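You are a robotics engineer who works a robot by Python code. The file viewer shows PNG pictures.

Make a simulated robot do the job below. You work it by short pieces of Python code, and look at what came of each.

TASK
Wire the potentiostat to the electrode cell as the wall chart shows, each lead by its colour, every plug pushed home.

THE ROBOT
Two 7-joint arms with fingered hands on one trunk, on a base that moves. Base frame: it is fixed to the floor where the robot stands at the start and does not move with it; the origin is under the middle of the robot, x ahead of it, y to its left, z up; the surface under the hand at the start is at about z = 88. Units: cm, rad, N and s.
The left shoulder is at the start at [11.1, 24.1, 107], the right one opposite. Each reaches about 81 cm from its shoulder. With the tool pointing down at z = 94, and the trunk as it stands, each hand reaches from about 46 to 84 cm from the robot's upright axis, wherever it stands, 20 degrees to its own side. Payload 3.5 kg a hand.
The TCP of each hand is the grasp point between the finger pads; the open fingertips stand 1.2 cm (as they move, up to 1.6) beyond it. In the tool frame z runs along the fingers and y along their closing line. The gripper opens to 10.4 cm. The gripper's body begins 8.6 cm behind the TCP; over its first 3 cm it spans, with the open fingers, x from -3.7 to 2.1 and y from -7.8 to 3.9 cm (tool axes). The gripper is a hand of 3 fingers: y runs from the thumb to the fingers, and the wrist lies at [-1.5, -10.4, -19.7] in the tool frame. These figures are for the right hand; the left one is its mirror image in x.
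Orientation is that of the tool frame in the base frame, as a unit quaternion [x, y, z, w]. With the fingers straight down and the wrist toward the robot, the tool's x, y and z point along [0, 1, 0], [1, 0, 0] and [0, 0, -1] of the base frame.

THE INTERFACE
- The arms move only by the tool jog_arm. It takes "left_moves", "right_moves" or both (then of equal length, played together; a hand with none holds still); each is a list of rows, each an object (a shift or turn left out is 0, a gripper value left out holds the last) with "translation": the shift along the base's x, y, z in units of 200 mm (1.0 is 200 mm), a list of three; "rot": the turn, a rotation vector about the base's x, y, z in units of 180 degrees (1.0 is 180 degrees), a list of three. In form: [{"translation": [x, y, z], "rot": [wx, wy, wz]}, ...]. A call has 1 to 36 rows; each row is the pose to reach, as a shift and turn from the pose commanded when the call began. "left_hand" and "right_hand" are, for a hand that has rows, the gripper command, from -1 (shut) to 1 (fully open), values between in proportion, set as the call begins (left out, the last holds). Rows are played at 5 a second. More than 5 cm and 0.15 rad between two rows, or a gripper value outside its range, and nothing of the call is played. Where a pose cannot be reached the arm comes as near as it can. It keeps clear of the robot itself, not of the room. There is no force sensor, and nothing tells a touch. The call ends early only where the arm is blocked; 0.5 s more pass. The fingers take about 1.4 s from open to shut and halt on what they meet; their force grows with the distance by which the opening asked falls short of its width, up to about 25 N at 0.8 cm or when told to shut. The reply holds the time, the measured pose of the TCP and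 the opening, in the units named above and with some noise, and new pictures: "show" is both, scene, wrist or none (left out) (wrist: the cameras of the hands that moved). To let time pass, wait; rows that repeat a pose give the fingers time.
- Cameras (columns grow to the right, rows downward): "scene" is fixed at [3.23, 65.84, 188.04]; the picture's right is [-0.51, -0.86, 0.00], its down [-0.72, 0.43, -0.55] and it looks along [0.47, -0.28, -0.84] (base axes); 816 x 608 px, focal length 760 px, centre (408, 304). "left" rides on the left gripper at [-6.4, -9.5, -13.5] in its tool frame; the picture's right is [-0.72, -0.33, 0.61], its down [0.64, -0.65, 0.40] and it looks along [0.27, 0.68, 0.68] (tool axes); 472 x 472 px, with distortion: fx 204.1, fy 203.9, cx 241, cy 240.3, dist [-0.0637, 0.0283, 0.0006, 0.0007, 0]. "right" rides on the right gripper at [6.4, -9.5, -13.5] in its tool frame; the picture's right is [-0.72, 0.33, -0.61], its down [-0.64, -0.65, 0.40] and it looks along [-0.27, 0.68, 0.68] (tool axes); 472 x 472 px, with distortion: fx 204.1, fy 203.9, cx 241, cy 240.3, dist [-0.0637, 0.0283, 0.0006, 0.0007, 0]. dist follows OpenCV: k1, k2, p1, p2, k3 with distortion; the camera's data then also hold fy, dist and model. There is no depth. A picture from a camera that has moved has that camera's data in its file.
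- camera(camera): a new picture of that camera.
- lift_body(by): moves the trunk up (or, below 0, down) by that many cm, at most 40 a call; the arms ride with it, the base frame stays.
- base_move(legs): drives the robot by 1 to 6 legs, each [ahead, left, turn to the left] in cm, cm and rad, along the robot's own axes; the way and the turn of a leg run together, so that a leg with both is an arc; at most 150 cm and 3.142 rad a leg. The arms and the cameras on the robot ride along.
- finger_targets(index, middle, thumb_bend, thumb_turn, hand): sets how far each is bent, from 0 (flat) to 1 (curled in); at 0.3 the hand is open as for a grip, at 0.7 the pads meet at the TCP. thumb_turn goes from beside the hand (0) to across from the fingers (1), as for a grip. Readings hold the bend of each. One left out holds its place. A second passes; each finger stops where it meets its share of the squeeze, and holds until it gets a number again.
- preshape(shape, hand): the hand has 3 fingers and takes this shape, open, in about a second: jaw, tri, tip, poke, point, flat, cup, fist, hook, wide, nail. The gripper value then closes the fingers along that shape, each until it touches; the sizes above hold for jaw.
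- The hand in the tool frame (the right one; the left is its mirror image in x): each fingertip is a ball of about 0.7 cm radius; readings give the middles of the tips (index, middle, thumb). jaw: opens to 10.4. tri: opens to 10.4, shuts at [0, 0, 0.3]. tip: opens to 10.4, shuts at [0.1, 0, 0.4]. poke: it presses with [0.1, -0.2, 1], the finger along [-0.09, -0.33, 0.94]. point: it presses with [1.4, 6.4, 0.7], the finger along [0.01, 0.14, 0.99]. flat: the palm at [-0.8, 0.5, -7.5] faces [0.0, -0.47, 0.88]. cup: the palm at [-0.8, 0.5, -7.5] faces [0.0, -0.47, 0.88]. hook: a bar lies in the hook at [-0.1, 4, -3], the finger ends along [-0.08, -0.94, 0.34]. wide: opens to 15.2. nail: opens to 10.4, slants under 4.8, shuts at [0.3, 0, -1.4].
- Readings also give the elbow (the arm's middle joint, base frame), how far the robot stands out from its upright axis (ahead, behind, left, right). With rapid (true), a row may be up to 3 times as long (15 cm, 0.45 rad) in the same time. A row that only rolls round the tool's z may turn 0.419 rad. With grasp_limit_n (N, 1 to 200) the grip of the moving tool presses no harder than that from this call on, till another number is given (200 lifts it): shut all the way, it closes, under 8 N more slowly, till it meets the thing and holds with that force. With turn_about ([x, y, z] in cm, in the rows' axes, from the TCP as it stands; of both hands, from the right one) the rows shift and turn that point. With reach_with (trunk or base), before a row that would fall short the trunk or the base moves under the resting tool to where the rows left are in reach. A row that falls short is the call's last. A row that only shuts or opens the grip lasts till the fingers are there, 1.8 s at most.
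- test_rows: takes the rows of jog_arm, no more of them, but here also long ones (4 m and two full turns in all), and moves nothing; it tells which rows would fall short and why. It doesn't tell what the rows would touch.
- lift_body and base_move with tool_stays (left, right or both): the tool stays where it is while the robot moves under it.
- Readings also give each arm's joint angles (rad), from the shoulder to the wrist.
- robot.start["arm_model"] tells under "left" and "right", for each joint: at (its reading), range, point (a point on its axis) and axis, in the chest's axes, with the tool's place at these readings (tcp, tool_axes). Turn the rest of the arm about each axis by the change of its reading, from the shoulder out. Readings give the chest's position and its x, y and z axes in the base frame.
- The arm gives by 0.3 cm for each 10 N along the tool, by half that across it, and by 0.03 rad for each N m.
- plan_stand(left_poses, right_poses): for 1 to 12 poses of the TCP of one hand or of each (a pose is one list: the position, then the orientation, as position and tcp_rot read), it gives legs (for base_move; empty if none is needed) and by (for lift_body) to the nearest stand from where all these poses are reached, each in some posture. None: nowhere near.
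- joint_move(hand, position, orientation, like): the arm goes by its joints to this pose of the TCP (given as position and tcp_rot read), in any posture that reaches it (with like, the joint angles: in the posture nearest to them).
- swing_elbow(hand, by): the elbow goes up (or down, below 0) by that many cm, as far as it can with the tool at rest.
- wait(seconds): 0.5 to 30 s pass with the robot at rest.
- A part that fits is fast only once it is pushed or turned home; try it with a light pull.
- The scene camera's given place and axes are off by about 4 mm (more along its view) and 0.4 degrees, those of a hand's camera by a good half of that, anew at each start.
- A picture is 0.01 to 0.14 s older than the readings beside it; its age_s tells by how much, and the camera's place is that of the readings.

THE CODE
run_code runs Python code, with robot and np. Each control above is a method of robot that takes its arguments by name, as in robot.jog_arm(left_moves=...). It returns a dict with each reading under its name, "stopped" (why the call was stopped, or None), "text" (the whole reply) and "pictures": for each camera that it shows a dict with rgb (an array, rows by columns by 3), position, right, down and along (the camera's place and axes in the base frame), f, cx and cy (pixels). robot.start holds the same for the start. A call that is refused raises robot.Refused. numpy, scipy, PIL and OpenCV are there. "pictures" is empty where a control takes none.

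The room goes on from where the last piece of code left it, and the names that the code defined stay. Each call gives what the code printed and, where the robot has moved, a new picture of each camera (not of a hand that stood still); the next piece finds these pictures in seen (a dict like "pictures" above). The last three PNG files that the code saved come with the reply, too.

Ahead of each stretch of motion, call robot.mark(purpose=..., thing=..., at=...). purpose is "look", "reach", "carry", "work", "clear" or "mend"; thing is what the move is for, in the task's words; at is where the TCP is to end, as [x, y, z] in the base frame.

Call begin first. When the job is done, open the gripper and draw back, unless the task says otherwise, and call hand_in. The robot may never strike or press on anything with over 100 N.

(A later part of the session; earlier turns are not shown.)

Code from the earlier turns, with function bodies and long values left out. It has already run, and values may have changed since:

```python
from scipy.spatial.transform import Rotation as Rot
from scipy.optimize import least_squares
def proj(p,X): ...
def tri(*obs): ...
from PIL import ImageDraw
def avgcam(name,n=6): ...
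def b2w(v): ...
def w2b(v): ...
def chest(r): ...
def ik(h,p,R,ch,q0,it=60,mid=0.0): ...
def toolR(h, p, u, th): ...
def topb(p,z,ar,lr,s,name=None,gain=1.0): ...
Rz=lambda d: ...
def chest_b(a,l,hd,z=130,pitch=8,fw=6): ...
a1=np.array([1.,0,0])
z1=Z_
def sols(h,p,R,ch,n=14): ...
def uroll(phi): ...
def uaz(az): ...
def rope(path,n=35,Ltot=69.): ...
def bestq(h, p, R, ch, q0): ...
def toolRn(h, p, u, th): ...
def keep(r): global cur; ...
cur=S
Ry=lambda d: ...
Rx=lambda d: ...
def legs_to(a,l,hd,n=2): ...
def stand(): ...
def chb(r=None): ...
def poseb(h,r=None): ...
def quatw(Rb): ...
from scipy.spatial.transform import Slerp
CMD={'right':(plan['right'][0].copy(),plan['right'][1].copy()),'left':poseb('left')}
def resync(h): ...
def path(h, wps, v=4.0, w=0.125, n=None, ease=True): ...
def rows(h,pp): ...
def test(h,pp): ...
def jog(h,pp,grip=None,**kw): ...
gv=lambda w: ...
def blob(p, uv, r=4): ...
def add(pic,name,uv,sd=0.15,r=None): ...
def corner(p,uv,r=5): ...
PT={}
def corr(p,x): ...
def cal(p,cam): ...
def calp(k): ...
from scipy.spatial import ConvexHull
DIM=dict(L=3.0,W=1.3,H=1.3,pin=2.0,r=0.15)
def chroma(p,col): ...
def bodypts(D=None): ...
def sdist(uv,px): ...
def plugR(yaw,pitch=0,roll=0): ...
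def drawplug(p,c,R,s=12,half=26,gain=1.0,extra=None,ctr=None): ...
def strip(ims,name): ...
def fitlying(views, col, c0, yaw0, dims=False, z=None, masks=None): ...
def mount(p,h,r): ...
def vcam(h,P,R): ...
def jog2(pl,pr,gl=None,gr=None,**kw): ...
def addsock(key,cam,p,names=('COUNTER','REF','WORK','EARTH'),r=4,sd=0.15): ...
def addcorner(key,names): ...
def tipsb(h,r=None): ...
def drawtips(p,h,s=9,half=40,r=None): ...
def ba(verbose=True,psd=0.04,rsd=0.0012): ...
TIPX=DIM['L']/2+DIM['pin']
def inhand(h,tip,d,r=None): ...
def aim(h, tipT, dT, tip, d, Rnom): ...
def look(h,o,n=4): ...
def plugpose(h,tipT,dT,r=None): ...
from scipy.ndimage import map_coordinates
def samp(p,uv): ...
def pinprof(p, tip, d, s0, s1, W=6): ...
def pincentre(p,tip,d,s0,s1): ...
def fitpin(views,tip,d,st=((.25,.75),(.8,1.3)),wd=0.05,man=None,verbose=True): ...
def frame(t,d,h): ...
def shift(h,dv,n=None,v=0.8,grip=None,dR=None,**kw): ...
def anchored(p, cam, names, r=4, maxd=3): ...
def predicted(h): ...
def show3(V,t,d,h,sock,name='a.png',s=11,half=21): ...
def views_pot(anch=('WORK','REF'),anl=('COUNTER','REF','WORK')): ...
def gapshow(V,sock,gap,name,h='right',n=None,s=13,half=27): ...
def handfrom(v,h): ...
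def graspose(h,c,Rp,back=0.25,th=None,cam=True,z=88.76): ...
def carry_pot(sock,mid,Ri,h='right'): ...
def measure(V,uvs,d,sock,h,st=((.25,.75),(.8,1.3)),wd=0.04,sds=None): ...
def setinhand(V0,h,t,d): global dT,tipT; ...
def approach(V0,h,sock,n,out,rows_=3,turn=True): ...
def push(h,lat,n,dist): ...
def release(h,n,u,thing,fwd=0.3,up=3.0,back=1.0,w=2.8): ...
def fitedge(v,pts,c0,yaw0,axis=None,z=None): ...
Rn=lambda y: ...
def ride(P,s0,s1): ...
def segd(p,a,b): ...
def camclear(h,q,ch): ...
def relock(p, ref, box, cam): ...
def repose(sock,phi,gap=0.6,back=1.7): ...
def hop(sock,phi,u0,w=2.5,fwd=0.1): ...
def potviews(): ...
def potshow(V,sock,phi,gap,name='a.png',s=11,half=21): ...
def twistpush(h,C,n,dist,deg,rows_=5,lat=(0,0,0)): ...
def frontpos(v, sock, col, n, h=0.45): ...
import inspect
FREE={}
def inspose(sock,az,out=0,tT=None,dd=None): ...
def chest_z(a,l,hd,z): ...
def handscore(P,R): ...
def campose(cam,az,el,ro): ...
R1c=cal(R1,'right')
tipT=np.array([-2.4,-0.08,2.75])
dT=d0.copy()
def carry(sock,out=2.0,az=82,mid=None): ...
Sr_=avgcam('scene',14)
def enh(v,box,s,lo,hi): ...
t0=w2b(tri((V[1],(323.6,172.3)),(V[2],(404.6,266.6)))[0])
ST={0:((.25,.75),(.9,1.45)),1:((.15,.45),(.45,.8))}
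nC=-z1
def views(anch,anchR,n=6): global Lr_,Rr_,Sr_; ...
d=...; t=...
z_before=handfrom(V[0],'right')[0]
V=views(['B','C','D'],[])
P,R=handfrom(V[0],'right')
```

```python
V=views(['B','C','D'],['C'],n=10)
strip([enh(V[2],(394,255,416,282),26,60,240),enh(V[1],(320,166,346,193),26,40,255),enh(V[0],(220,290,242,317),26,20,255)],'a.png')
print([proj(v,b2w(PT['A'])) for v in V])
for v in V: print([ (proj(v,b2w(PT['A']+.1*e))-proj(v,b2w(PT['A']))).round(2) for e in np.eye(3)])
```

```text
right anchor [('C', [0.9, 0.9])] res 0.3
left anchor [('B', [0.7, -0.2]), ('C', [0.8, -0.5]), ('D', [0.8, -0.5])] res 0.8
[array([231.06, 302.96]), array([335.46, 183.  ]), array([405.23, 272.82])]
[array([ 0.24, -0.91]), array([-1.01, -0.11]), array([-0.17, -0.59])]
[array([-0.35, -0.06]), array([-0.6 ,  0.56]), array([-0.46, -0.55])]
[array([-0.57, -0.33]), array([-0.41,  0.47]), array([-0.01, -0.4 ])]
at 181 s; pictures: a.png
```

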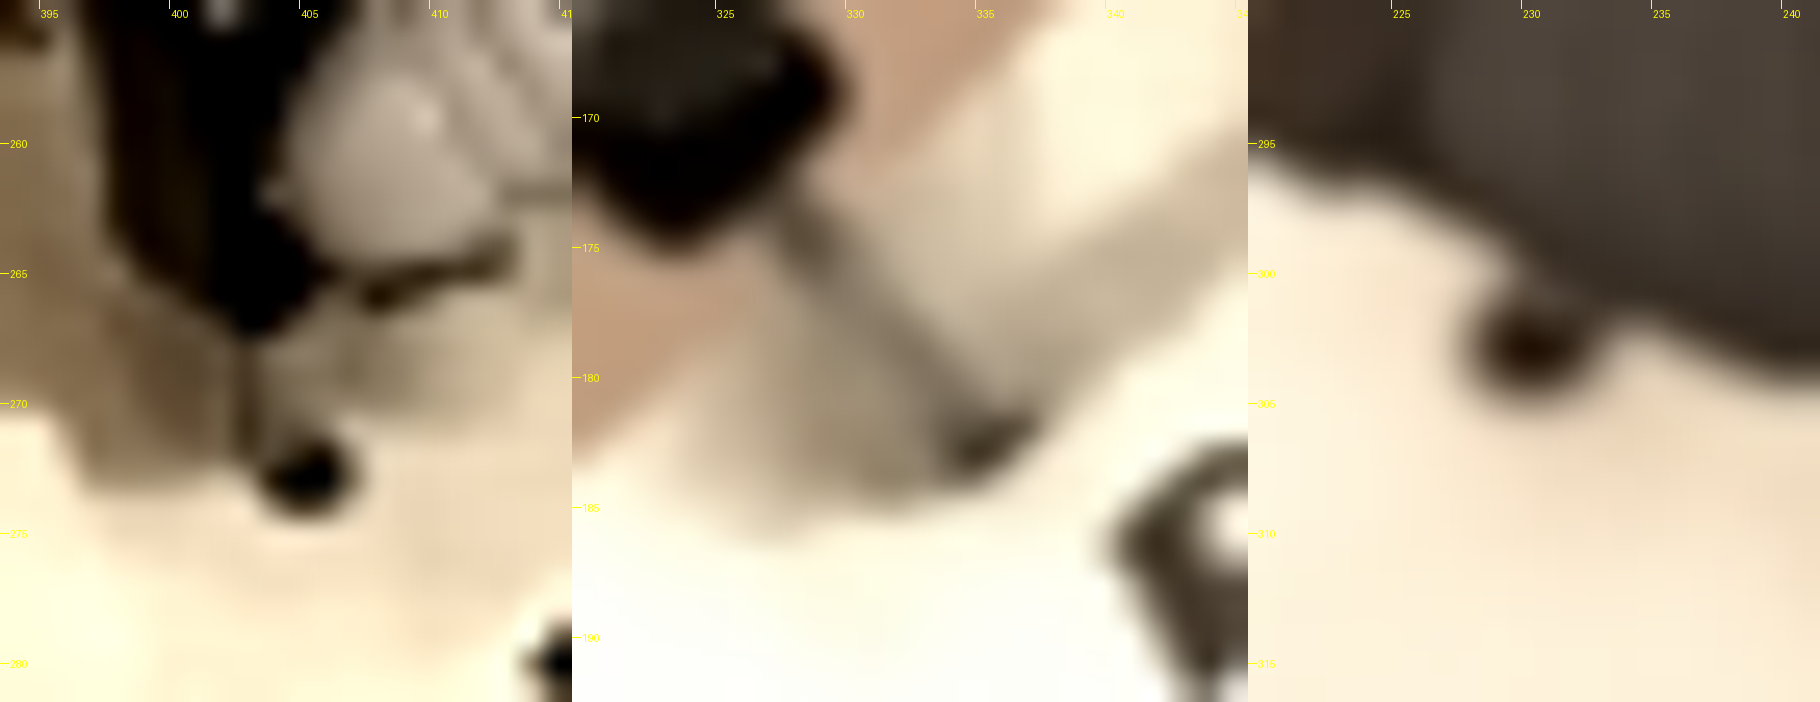

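```python
P,R=CMD['right']
robot.mark(purpose='mend',thing='black plug into cell socket A',at=b2w(P+[-.17,.03,1.3]).tolist())
r=jog('right',[(P+[0,0,.6],R),(P+[0,0,1.15],R),(P+[-.17,.03,1.3],R)])
V=views(['B','C','D'],['C'],n=8)
P,R=handfrom(V[0],'right');t,d=P+R@tipT,R@dT;print('pred',t,PT['A']-t);show3(V,t,d,'right','A',s=11,half=27)
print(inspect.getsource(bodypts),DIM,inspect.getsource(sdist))
```

```text
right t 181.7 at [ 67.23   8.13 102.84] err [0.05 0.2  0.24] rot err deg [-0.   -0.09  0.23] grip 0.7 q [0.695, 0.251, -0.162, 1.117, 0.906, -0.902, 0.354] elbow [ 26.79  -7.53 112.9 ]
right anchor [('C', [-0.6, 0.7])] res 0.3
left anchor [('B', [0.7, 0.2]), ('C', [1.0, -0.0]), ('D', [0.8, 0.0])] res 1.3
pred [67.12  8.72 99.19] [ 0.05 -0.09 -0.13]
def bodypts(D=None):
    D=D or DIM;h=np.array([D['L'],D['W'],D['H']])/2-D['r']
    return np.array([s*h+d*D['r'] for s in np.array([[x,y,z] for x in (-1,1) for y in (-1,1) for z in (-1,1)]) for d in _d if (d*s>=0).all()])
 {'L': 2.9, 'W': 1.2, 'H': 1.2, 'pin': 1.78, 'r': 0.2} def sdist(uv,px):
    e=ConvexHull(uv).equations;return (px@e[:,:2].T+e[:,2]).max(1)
at 182 s; pictures: scene, right, a.png
```

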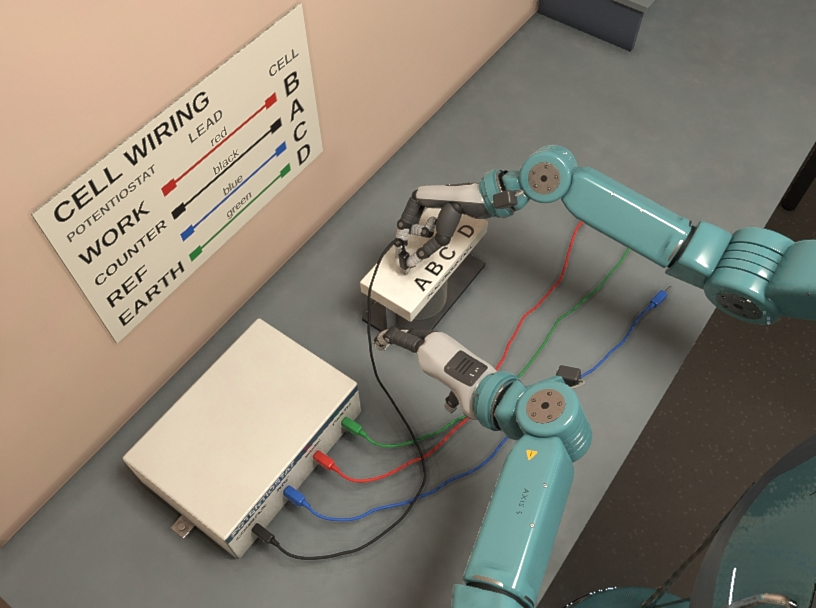

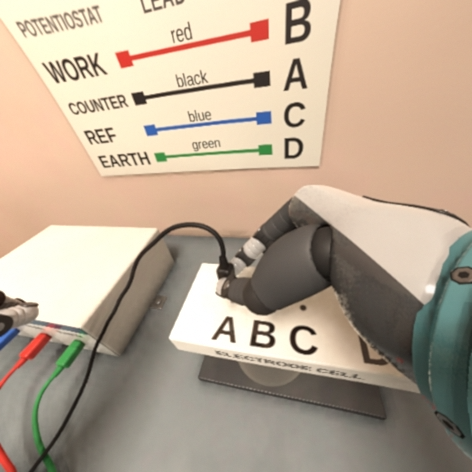

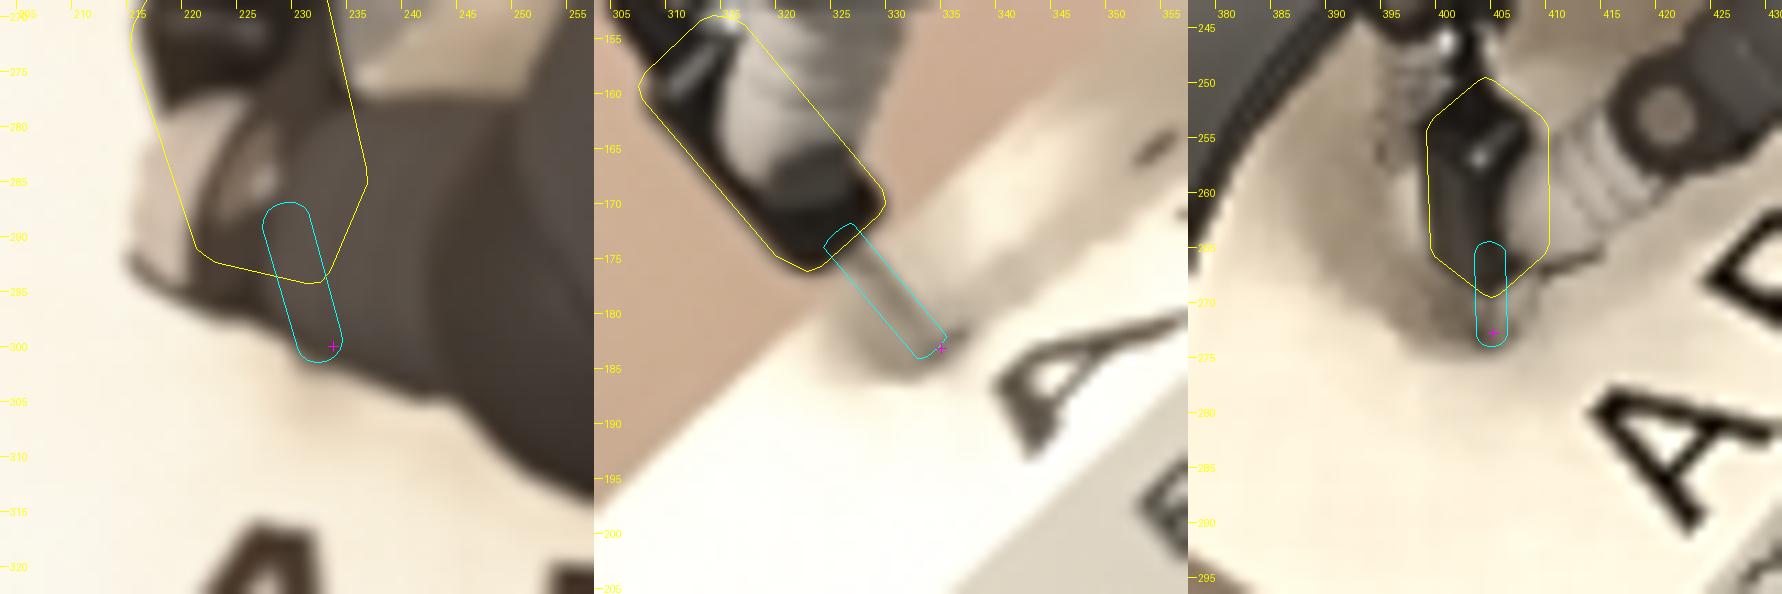

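```python
def plugness(v,col):
    a=v['f32']
    return 255-a.mean(2) if col=='black' else chroma(v,col)
def edges(v,c,R,col,rng_=1.8,step=1.0):
    uv=proj(v,b2w(c+bodypts()@R.T));H=uv[ConvexHull(uv).vertices];H=np.vstack([H,H[:1]]);L=np.r_[0,np.cumsum(np.linalg.norm(np.diff(H,axis=0),axis=1))]
    g=plugness(v,col);lum=v['f32'].mean(2);ctr=uv.mean(0);out=[];o=np.arange(-4,4.01,.1)
    at=lambda s:np.array([np.interp(s%L[-1],L,H[:,0]),np.interp(s%L[-1],L,H[:,1])])
    for s in np.arange(0,L[-1],step):
        p=at(s);tg=at(s+.5)-at(s-.5);n=np.array([tg[1],-tg[0]]);n/=np.linalg.norm(n);n*=np.sign(n@(p-ctr))
        U=p+np.outer(o,n);pr=map_coordinates(g,[U[:,1],U[:,0]],order=3,mode='nearest');dv=-np.gradient(pr);ok=np.abs(o)<=rng_
        k=np.where(ok)[0][np.argmax(dv[ok])]
        if abs(o[k])>rng_-.15: continue
        hi=pr[max(0,k-15)];lo=pr[k+15]
        if col=='black' and (hi<255-75 or hi-lo<55): continue
        if col!='black' and (hi<28 or hi-lo<0.6*hi): continue
        seg=pr[k-15:k+16];j=np.interp(-(hi+lo)/2,-np.minimum.accumulate(seg),o[k-15:k+16])
        out.append(p+j*n)
    return np.array(out).reshape(-1,2)
def fitbody(V,t,d,col,h='right',use=(1,2),pins=((1,(.35,.8)),(1,(.9,1.45))),wd=.03,prior=None,name='a.png',sock=None,drop=None):
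    c,R0_=frame(t,d,h);t0=t.copy();x=np.zeros(6+len(V))
    def un(x):
        R=Rot.from_rotvec(x[3:6]).as_matrix()@R0_;return t0+x[:3],R
    for it in range(3):
        t,R=un(x);E={i:edges(V[i],t-TIPX*R[:,0],R,col) for i in use}
        for i in use:
            # leave out where the cord's boot and the pin meet the outline
            k=np.linspace(0,2*np.pi,10)
            for x0,x1,rr in ((-TIPX-1.45,-TIPX-3,.42),(0,-1.78,.2)):
                X=np.array([[xx,rr*np.cos(a),rr*np.sin(a)] for xx in (x0,x1) for a in k])
                if len(E[i]) and (x0<0 or i==1): E[i]=E[i][sdist(proj(V[i],b2w(t+X@R.T)),E[i])>.7]
            if drop and i in drop and len(E[i]): E[i]=E[i][~drop[i](E[i])]
        ob=[(V[i],(s0+s1)/2)+tuple(pincentre(V[i],t,R[:,0],s0,s1)) for i,(s0,s1) in pins]
        def f(x):
            t,R=un(x);X=b2w(t-TIPX*R[:,0]+bodypts()@R.T);r=[]
            for i in use:
                if len(E[i]): e=(sdist(proj(V[i],X),E[i])-x[6+i])/.3;r+=list(np.sign(e)*np.sqrt(np.log1p(e**2))*.7)
            r+=[((proj(p,b2w(t-s*R[:,0]))-u)@n)/(.12+1.5*e/amp) for p,s,u,n,c_,amp,e in ob]
            dr=x[3:6]@R0_;r+=[dr[0]/.08,dr[1]/wd,dr[2]/wd]+list(x[6:]/.15)+list(x[:3]/(prior or .4))
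            return np.array(r)
        s=least_squares(f,x,x_scale=[.1]*3+[.03]*3+[.2]*len(V));x=s.x
    t,R=un(x);sd=np.sqrt(np.diag(np.linalg.inv(s.jac.T@s.jac)))
    print('tip',t,'sd',sd[:3].round(3),'dir',R[:,0].round(3),'roll',np.degrees(x[3:6]@R0_[:,0]).round(1),'bias',x[6:].round(2),'n',[len(E[i]) for i in use],'pin off',[round(o[4],2) for o in ob])
    if sock: print('to socket',PT[sock]-t)
    ims=[];S_=13;hf=22
    for i,v in enumerate(V):
        ctr=t-2*R[:,0];im=drawplug(v,t-TIPX*R[:,0],R,s=S_,half=hf,extra=PT[sock] if sock else None,ctr=ctr,gain=1.15);u=proj(v,b2w(ctr));dd=ImageDraw.Draw(im)
        for p in E.get(i,[]):
            X_,Y_=(p-[int(u[0])-hf,int(u[1])-hf]+.5)*S_;dd.ellipse([X_-2,Y_-2,X_+2,Y_+2],fill=(255,128,0))
        ims.append(im)
    strip(ims,name);return t,R[:,0]
t,d=fitbody(V,t,d,'black',sock='A')
```

```text
tip [67.12  8.69 99.09] sd [0.06 0.03 0.03] dir [-0.03 -0.01 -1.  ] roll 1.5 bias [-0.   -0.06 -0.02] n [38, 27] pin off [np.float64(0.0), np.float64(0.05)]
to socket [ 0.05 -0.06 -0.03]
at 182 s; pictures: a.png
```

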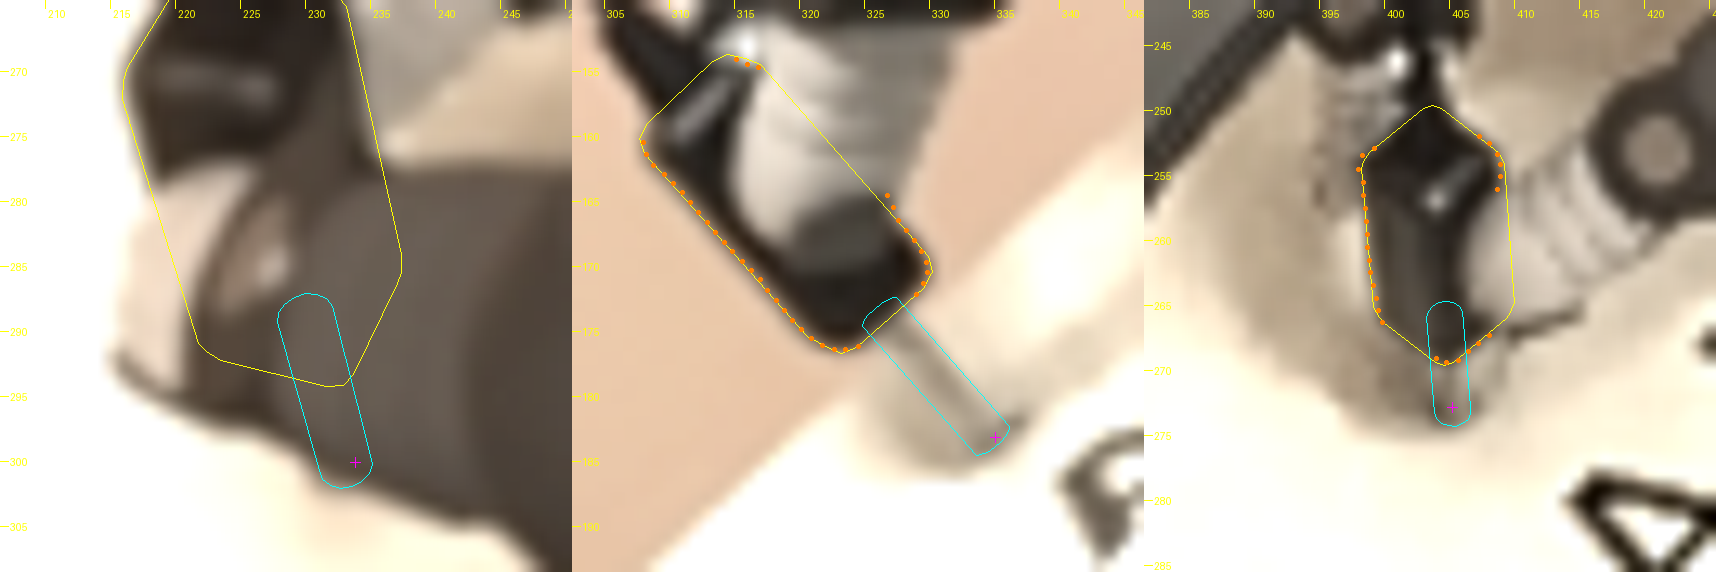

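```python
setinhand(V[0],'right',t,d)
def feed(t,d,sock,depths,h='right',k=1.0):
    # from the measured tip t and direction d: centre and straighten about the tip, then go down to these depths
    P,R=CMD[h];Pm,Rm=handfrom(V[0],h);ax=np.cross(d,nC);Q=Rot.from_rotvec(ax*k).as_matrix();arm=Pm-t
    lat=(PT[sock]-t)*[1,1,0];P1=P+lat+Q@arm-arm;h0=t[2]-PT[sock][2]
    return jog(h,[(P1+(h0+s)*nC,Q@R) for s in depths])
robot.mark(purpose='work',thing='black plug into cell socket A',at=b2w(CMD['right'][0]+1.8*nC).tolist())
r=feed(t,d,'A',[-.03,.2,.6],k=.8)
V=views(['B','C','D'],['C'],n=6)
P,R=handfrom(V[0],'right');t,d=P+R@tipT,R@dT;print('pred',t,PT['A']-t)
t,d=fitbody(V,t,d,'black',sock='A',pins=((1,(1.0,1.45)),))
```

```text
in hand [-2.46 -0.06  2.73] [-0.76 -0.03  0.65]
right t 183.1 at [ 67.06   8.08 102.35] err [-0.07  0.24  0.39] rot err deg [-0.25  0.    0.17] grip 0.71 q [0.674, 0.25, -0.15, 1.114, 0.935, -0.867, 0.309] elbow [ 26.52  -7.61 112.43]
no anchor right
left anchor [('B', [0.6, 0.2]), ('C', [0.8, -0.0]), ('D', [0.8, -0.0])] res 0.7
pred [66.96  8.63 98.5 ] [ 0.2  -0.    0.57]
tip [67.09  8.62 98.55] sd [0.06 0.03 0.03] dir [ 0.01  0.02 -1.  ] roll -3.2 bias [ 0.   -0.02 -0.12] n [39, 28] pin off [np.float64(0.05)]
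to socket [0.08 0.01 0.51]
at 183 s; pictures: scene, right, a.png
```

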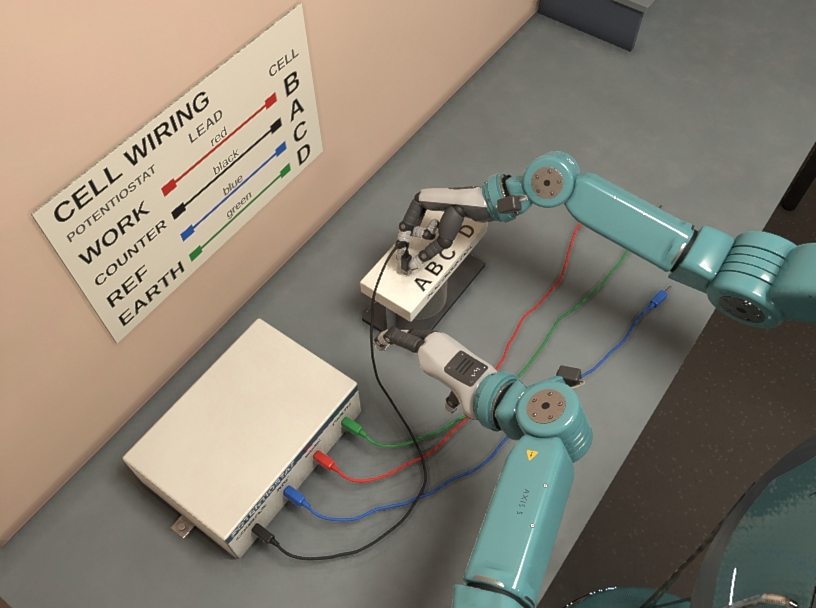

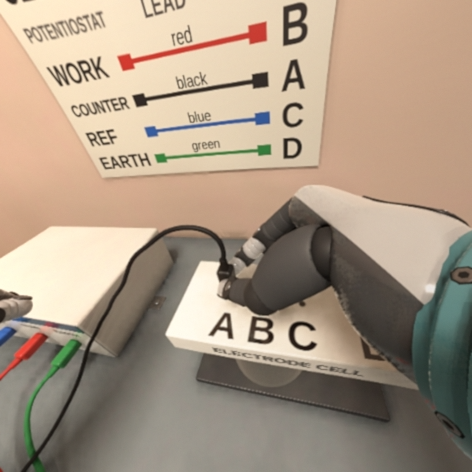

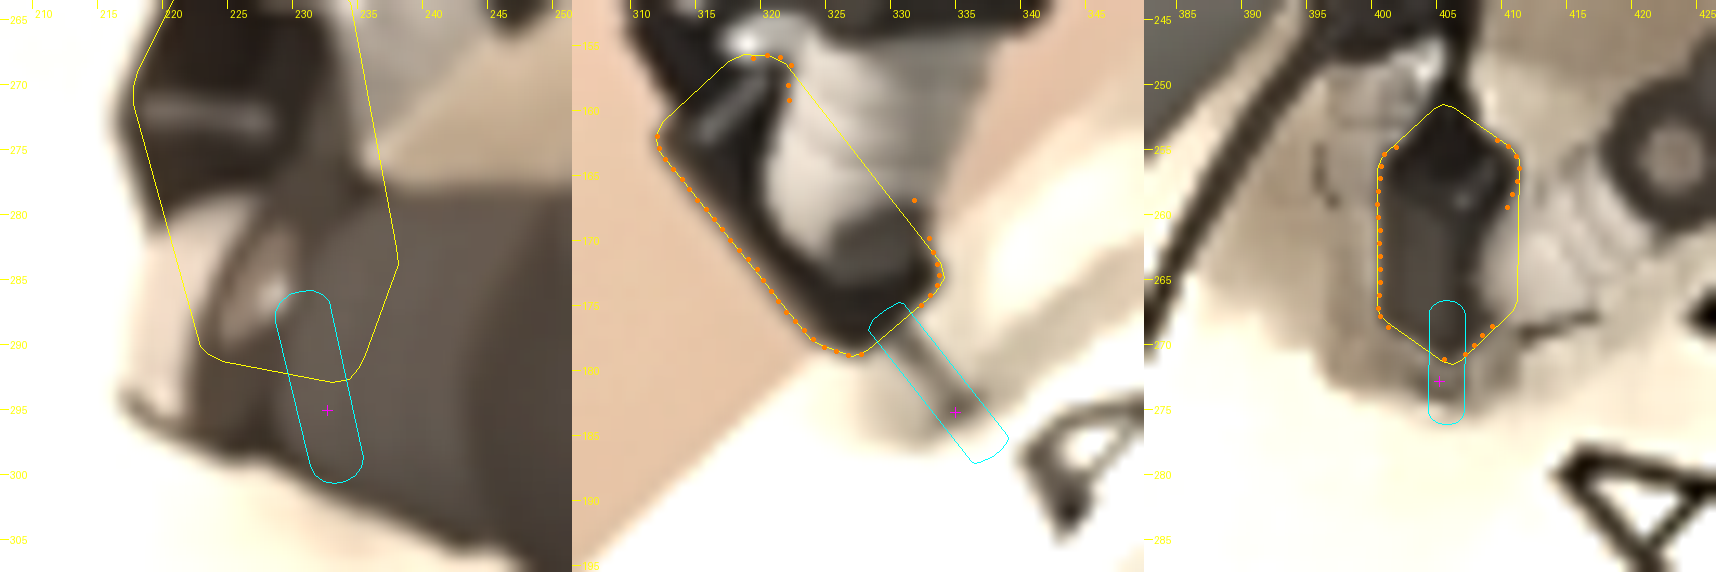

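```python
def presshome(sock,depth,beyond=1.05,deg=12,lat=(0,0,0),h='right'):
    P,R=CMD[h];Pm,Rm=handfrom(V[0],h);C=PT[sock]+(P-Pm);free=max(0,1.15-depth);tot=1.78-depth+beyond;pp=[]
    if free>.15: pp.append((P+free*nC+np.array(lat),R))
    for s in np.arange(1,6)/5:
        Q=Rot.from_rotvec(nC*np.radians(deg)*s).as_matrix();pp.append((C+Q@(P-C)+(free+s*(tot-free))*nC+np.array(lat),Q@R))
    return jog(h,pp)
def gapnow(col,sock,anch,anchR=()):
    global V,t,d
    V=views(anch,list(anchR),n=6);P,R=handfrom(V[0],'right');tp=P+R@tipT;g=tp[2]-PT[sock][2]+1.78
    t,d=fitbody(V,PT[sock]+(1.78-max(g,0))*nC,nC,col,sock=sock,pins=());print('gap by hand %.2f, by edges %.2f'%(g,t[2]-PT[sock][2]+1.78),'arm err',P-CMD['right'][0])
r=presshome('A',.51,lat=(.05,0,0))
gapnow('black','A',['B','C','D'])
```

```text
right t 184.8 at [ 67.1    8.09 100.8 ] err [0.   0.19 1.16] rot err deg [-0.03 -0.73  0.08] grip 0.82 q [0.564, 0.199, -0.15, 1.243, 0.628, -0.745, 0.634] elbow [ 23.5   -6.47 110.25]
time_s: 184.8
left_position: [41.56, 42.51, 102.89]
left_tcp_rot: [0.552, 0.796, 0.214, 0.13]
left_grip_width: 10.37
left_shape: jaw
left_bend: [0.3, 0.3, 0.3, 0.97]
left_fingertips: [[-0.55, 5.68, 0.34], [1.14, 5.93, 0.48], [-0.11, -5.9, 0.17]]
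left_joint angles: [0.986, 0.194, -1.475, 1.616, -0.183, -1.319, 1.435]
left_elbow: [4.98, 57.67, 117.01]
right_position: [58.16, 34.43, 100.8]
right_tcp_rot: [0.615, 0.669, 0.298, -0.293]
right_grip_width: 0.82
right_shape: tip
right_bend: [0.69, 1.0, 0.65, 1.0]
right_fingertips: [[0.17, 0.89, 0.45], [-0.85, -0.19, -5.91], [0.19, -1.23, 0.18]]
right_joint angles: [0.564, 0.199, -0.15, 1.243, 0.628, -0.745, 0.634]
right_elbow: [24.12, 3.54, 110.25]
right joints allow a turn about the tool's z of: [1.571, -0.349]
trunk travel left (down, up): [-43.8, 31.6]
robot x, y, heading: [-7.38, 20.84, 0.474]
stands out: [67.6, 24.0, 32.7, 35.3]
chest position: [-6.45, 21.33, 134.46]
chest axes: [[0.8897, 0.4547, -0.0417], [-0.4551, 0.8904, -0.0002], [0.0371, 0.0192, 0.9991]]
no anchor right
left anchor [('B', [-0.0, 0.1]), ('C', [0.3, -0.2]), ('D', [0.0, -0.3])] res 1.4
tip [67.21  8.61 97.32] sd [0.08 0.04 0.03] dir [-0.01 -0.01 -1.  ] roll 0.6 bias [-0.   -0.06 -0.07] n [27, 19] pin off []
to socket [-0.04  0.02  1.74]
gap by hand -0.15, by edges 0.04 arm err [-0.07  0.15  1.13]
at 185 s; pictures: scene, right, a.png
```

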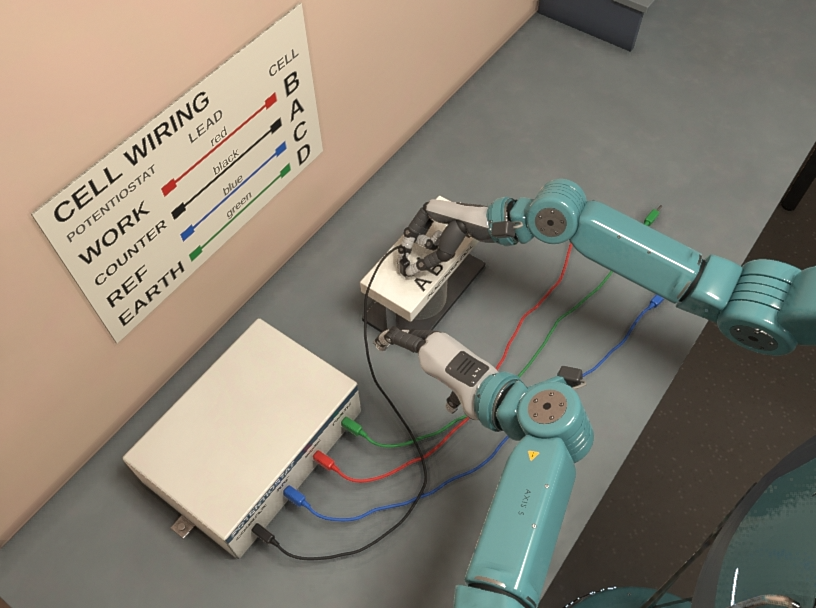

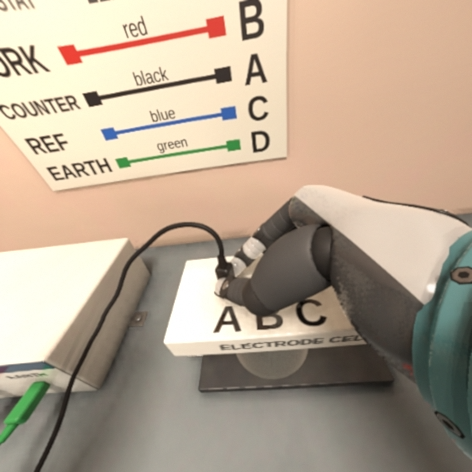

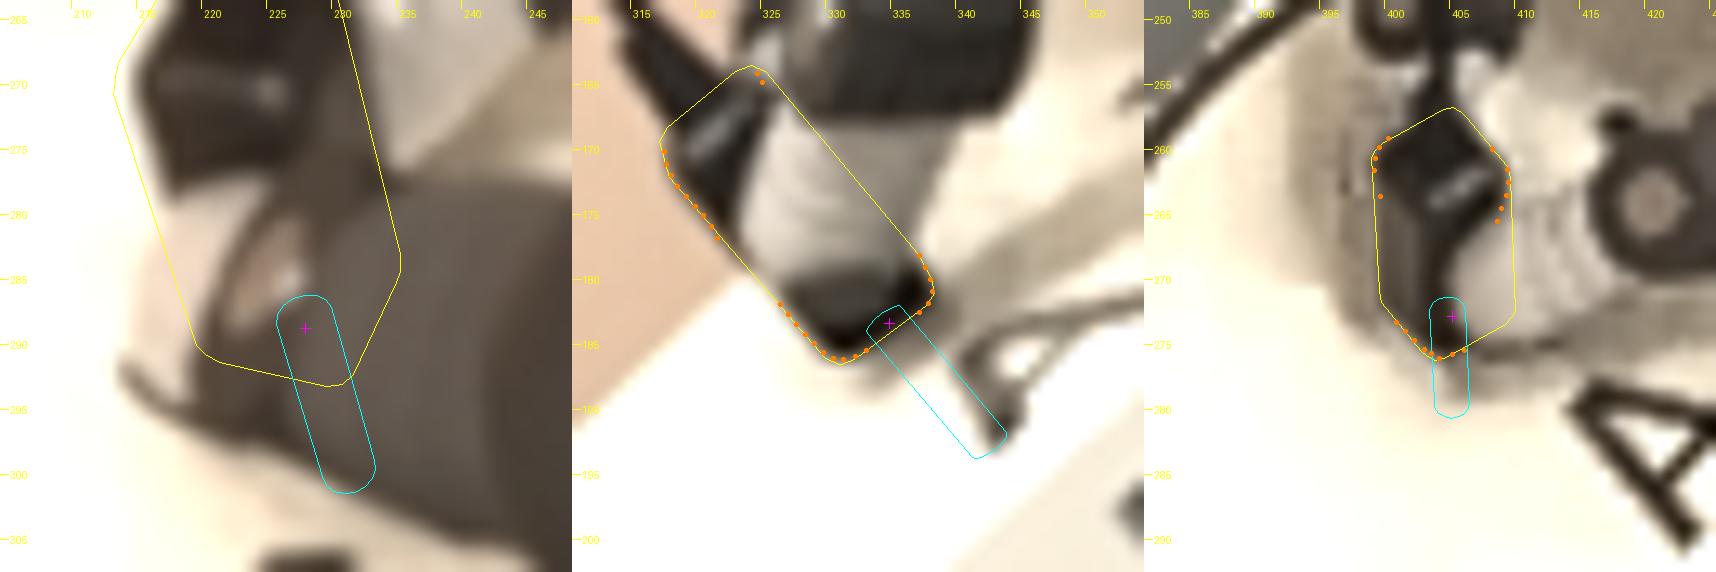

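```python
r=shift('right',.25*nC,n=1)
gapnow('black','A',['B','C','D'])
```

```text
right t 185.1 at [ 67.11   8.08 100.77] err [0.01 0.17 1.38] rot err deg [ 0.13 -0.71  0.12] grip 0.82 q [0.564, 0.201, -0.15, 1.239, 0.634, -0.74, 0.628] elbow [ 23.82  -6.28 110.18]
time_s: 185.1
left_position: [41.53, 42.49, 102.92]
left_tcp_rot: [0.552, 0.796, 0.214, 0.13]
left_grip_width: 10.37
left_shape: jaw
left_bend: [0.3, 0.3, 0.3, 0.97]
left_fingertips: [[-0.55, 5.68, 0.34], [1.14, 5.93, 0.48], [-0.11, -5.9, 0.17]]
left_joint angles: [0.986, 0.194, -1.475, 1.616, -0.183, -1.319, 1.435]
left_elbow: [4.98, 57.67, 117.01]
right_position: [58.17, 34.42, 100.77]
right_tcp_rot: [0.614, 0.668, 0.298, -0.294]
right_grip_width: 0.82
right_shape: tip
right_bend: [0.69, 1.0, 0.65, 1.0]
right_fingertips: [[0.17, 0.89, 0.45], [-0.85, -0.19, -5.91], [0.19, -1.23, 0.18]]
right_joint angles: [0.564, 0.201, -0.15, 1.239, 0.634, -0.74, 0.628]
right_elbow: [24.33, 3.84, 110.18]
right joints allow a turn about the tool's z of: [1.571, -0.349]
trunk travel left (down, up): [-43.8, 31.6]
robot x, y, heading: [-7.38, 20.84, 0.474]
stands out: [67.5, 24.0, 32.7, 35.3]
chest position: [-6.49, 21.3, 134.47]
chest axes: [[0.8896, 0.4548, -0.0414], [-0.4552, 0.8904, -0.0001], [0.0368, 0.0189, 0.9991]]
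no anchor right
left anchor [('B', [0.1, -0.0]), ('C', [0.2, -0.2]), ('D', [0.2, -0.5])] res 1.1
tip [67.21  8.62 97.32] sd [0.08 0.05 0.04] dir [-0.01 -0.01 -1.  ] roll -1.0 bias [ 0.   -0.04 -0.06] n [24, 20] pin off []
to socket [-0.04  0.    1.74]
gap by hand -0.21, by edges 0.04 arm err [-0.1   0.27  1.32]
at 185 s; pictures: scene, a.png
```

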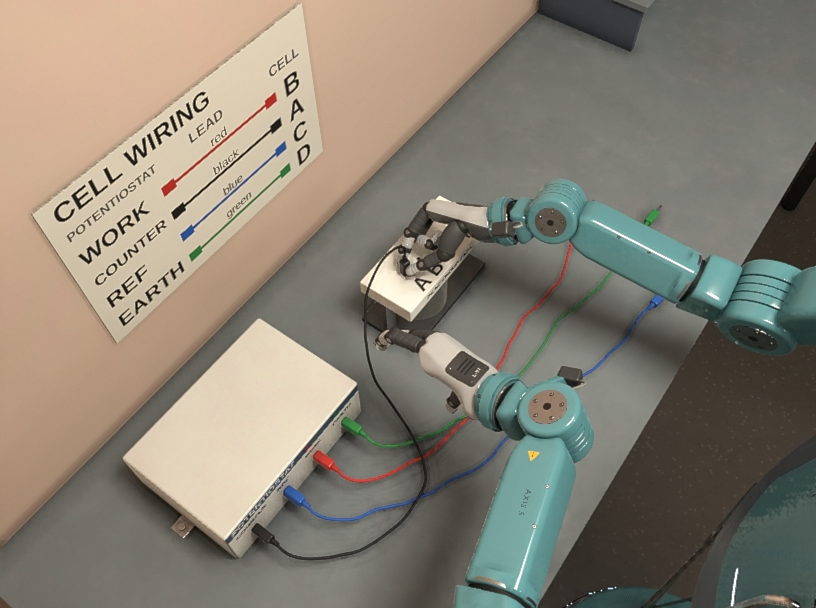

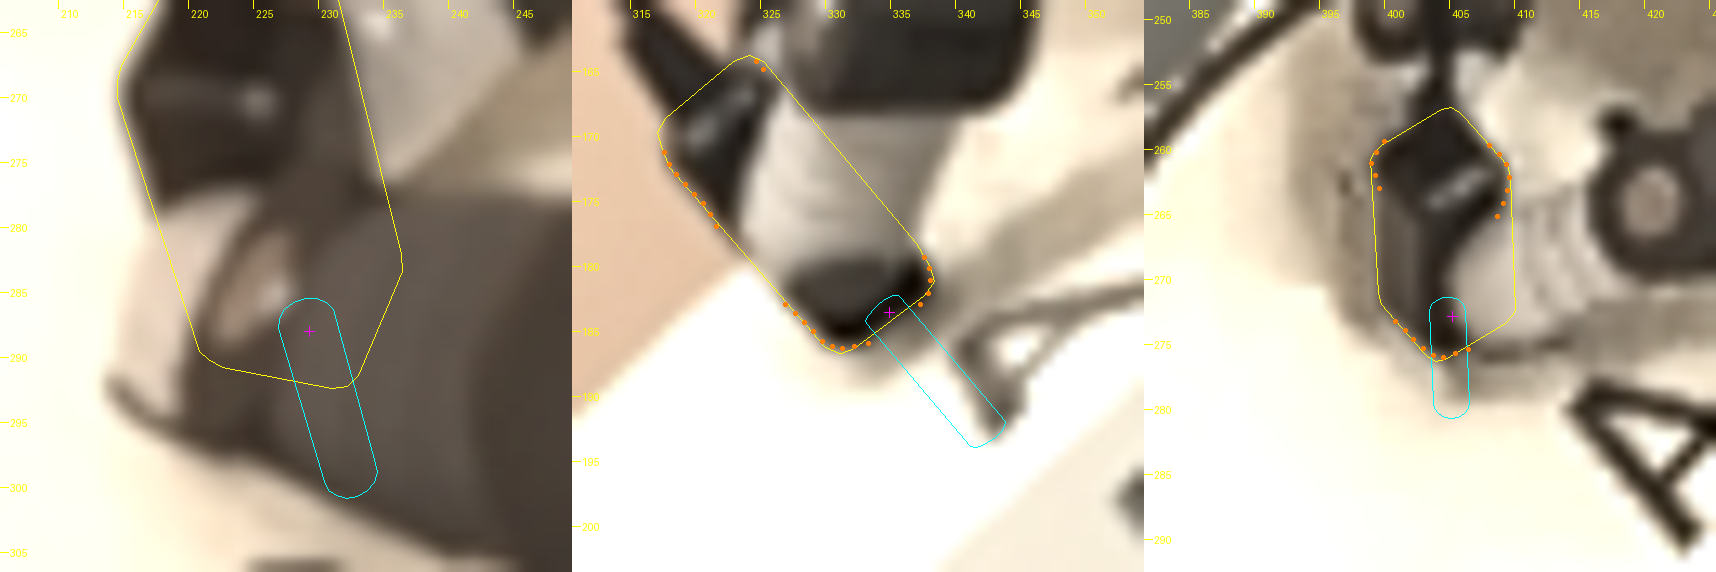

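```python
r=shift('right',-1.38*nC,n=3)
gapnow('black','A',['B','C','D'])
```

```text
right t 186.0 at [ 66.84   8.17 100.92] err [-0.26  0.27  0.15] rot err deg [-0.37  0.07  0.08] grip 0.76 q [0.562, 0.199, -0.148, 1.265, 0.606, -0.773, 0.654] elbow [ 23.92  -6.21 110.12]
no anchor right
left anchor [('B', [0.4, -0.1]), ('C', [0.6, -0.4]), ('D', [0.5, -0.4])] res 0.8
tip [67.2   8.58 97.31] sd [0.08 0.04 0.03] dir [-0.   -0.02 -1.  ] roll 0.2 bias [-0.   -0.08 -0.05] n [26, 17] pin off []
to socket [-0.03  0.04  1.76]
gap by hand -0.05, by edges 0.02 arm err [-0.16  0.41  0.1 ]
at 186 s; pictures: scene, a.png
```

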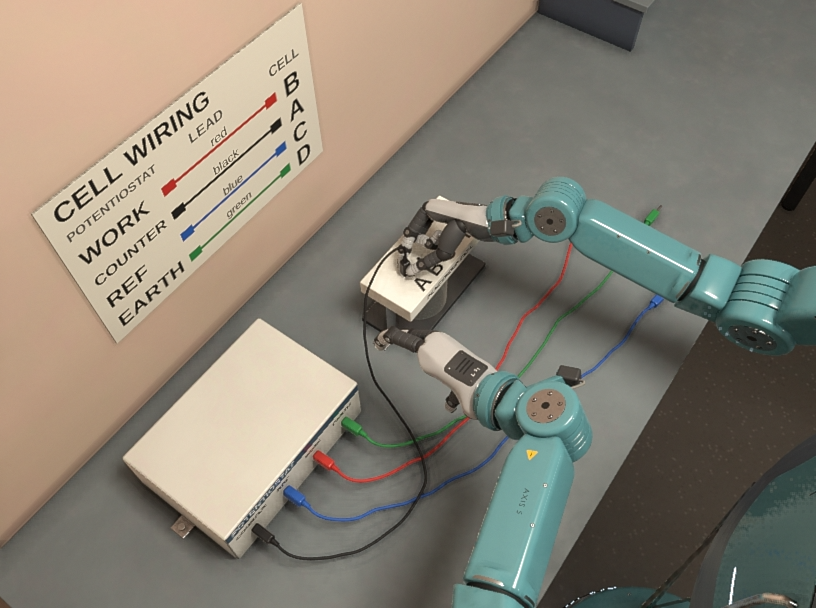

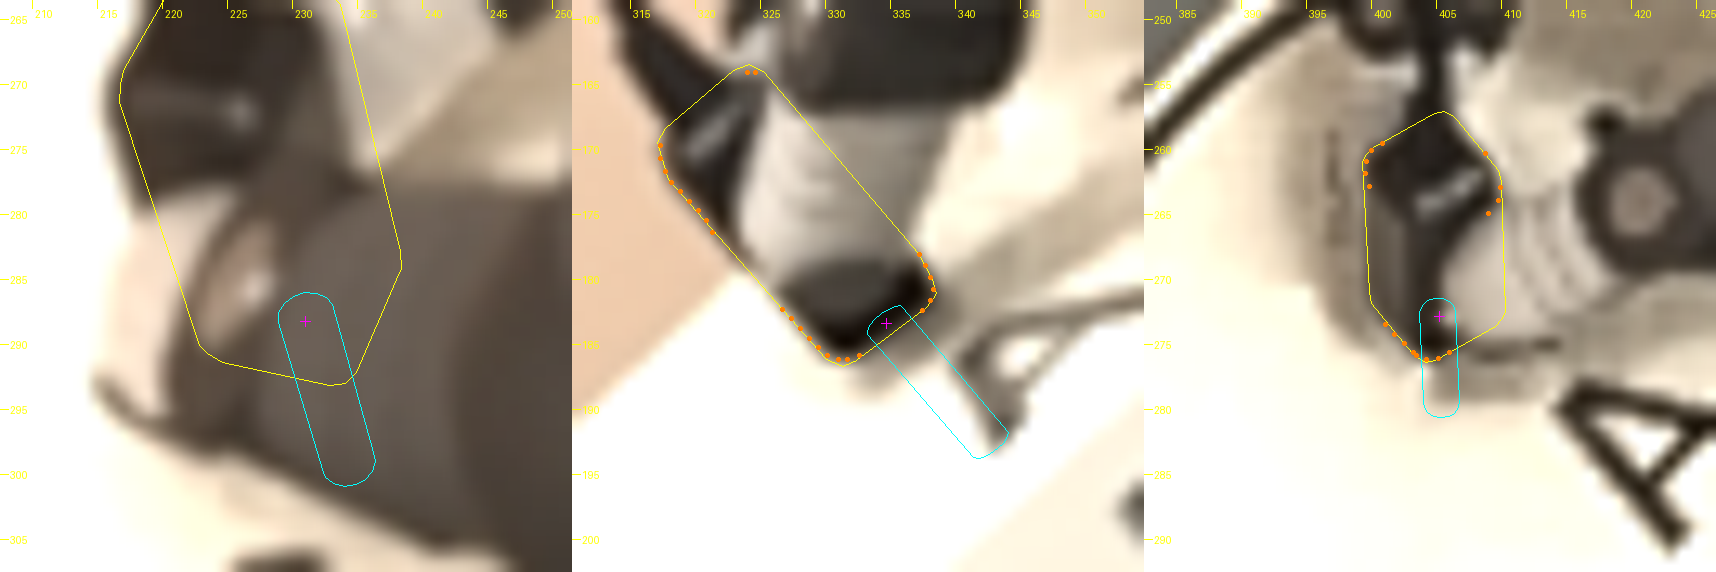

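```python
OFFP=np.array([0.03,-0.15,-0.2])
def topick(col,az,sock,test_only=False,mid=None):
    P0,R0_=CMD['right'];P0=P0+.15*nC;u=uaz(az)
    Pg,Rg=graspose('right',*FREE[col],back=0.2,cam=False,z=88.9);Pg=Pg+OFFP
    sl=Slerp([0,1],Rot.from_matrix([R0_,Rg]));S=lambda s:sl(s).as_matrix()
    first=[(P0,R0_),(P0,R0_),(P0+.25*u+.12*z1,R0_),(P0+1.4*u+.9*z1,R0_)]
    Pc=P0+3.6*u+2.6*z1;m=np.array([min(57,Pc[0]+.6*(Pg[0]-Pc[0])),Pc[1]+.55*(Pg[1]-Pc[1]),103.]) if mid is None else np.array(mid)
    sv=CMD['right'];CMD['right']=first[-1]
    rest=path('right',[(Pc,S(.03),2.8),(m,S(.6)),(Pg+[0,0,5.5],Rg),(Pg+[0,0,2.2],Rg,2.5),(Pg,Rg,0.9)]);CMD['right']=sv
    if test_only: return test('right',first+rest)
    robot.mark(purpose='clear',thing='plug in cell socket '+sock,at=b2w(first[-1][0]).tolist())
    jog('right',first,grip=gv(2.8))
    robot.mark(purpose='reach',thing='free plug of the %s lead'%col,at=b2w(Pg).tolist())
    return jog('right',rest)
Sx=cal(Sr_,'scene')
topick('red',70,'A',test_only=True);
```

```text
25 rows: every row is in reach
right fingertips at the last pose, as now bent (base frame): [[60.0, -0.5, 88.8], [57.3, 2.0, 94.2], [58.2, -1.5, 88.9]]
at 186 s; pictures: scene
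```

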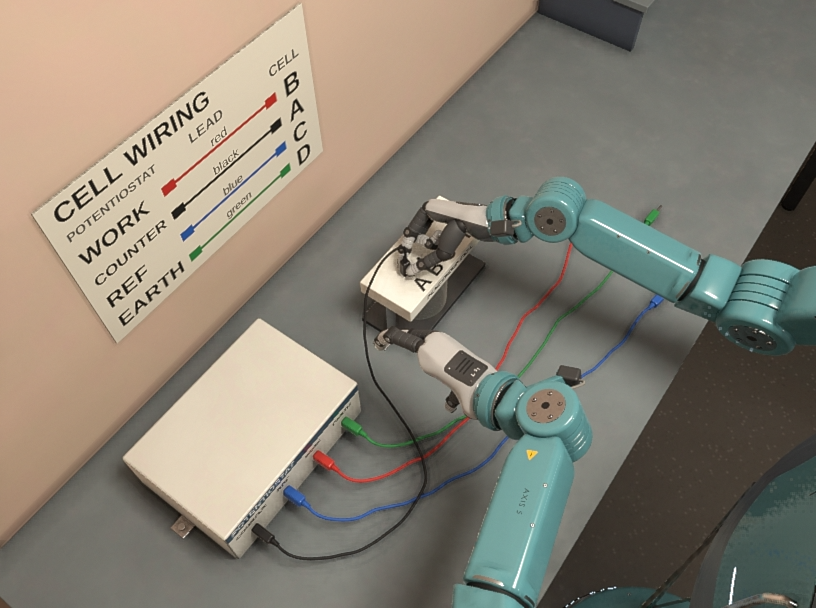

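```python
r=topick('red',70,'A')
def atpick(col):
    global R1c
    R1=avgcam('right',6);R1c=cal(R1,'right');Pm,Rm=handfrom(R1c,'right');c,Rp=FREE[col]
    print('tips',Pm+np.array(cur['right_fingertips'])[[0,2]]@Rm.T,'tip in tool',(c+TIPX*Rp[:,0]-Pm)@Rm,'err',Pm-CMD['right'][0])
    return drawplug(R1c,c,Rp,half=36,s=8,gain=1.3)
atpick('red').save('b.png')
V=views(['B','C','D'],[],n=6)
def standing(col,sock,roll,name='a.png'):
    # a plug that stands in its socket, hands off
    sv=frame
    R=np.stack([nC,Rz(roll)@a1,np.cross(nC,Rz(roll)@a1)],1)
    globals()['frame']=lambda t,d,h:(t-TIPX*d,R)
    try: t,d=fitbody(V,PT[sock]+1.78*nC,nC,col,sock=sock,pins=(),name=name,wd=.02)
    finally: globals()['frame']=sv
    print(sock,col,'gap %.2f'%(t[2]-PT[sock][2]+1.78))
standing('black','A',-20)
```

```text
right t 187.3 at [ 66.64   6.89 101.66] err [0.02 0.3  0.14] rot err deg [-0.32  0.21  0.15] grip 2.71 q [0.55, 0.225, -0.136, 1.302, 0.628, -0.801, 0.654] elbow [ 23.4   -7.26 110.14]
right t 191.9 at [ 53.78 -24.57  89.21] err [-0.14  0.15  0.22] rot err deg [ 0.11  0.02 -0.01] grip 2.81 q [0.307, 0.73, -0.506, 1.414, -0.143, -0.944, 0.354] elbow [ 15.97 -20.22 112.71]
tips [[ 55.92 -24.59  88.74]
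 [ 51.63 -25.    88.89]] tip in tool [-2.47  0.09  2.82] err [-0.12  0.22  0.1 ]
no anchor right
left anchor [('B', [0.5, -0.1]), ('C', [0.7, -0.2]), ('D', [0.5, -0.3])] res 0.8
tip [67.2   8.61 97.29] sd [0.04 0.03 0.03] dir [ 0.01 -0.01 -1.  ] roll -0.7 bias [-0.   -0.05 -0.06] n [51, 38] pin off []
to socket [-0.04  0.02  1.77]
A black gap 0.01
at 192 s; pictures: scene, right, b.png, a.png
```

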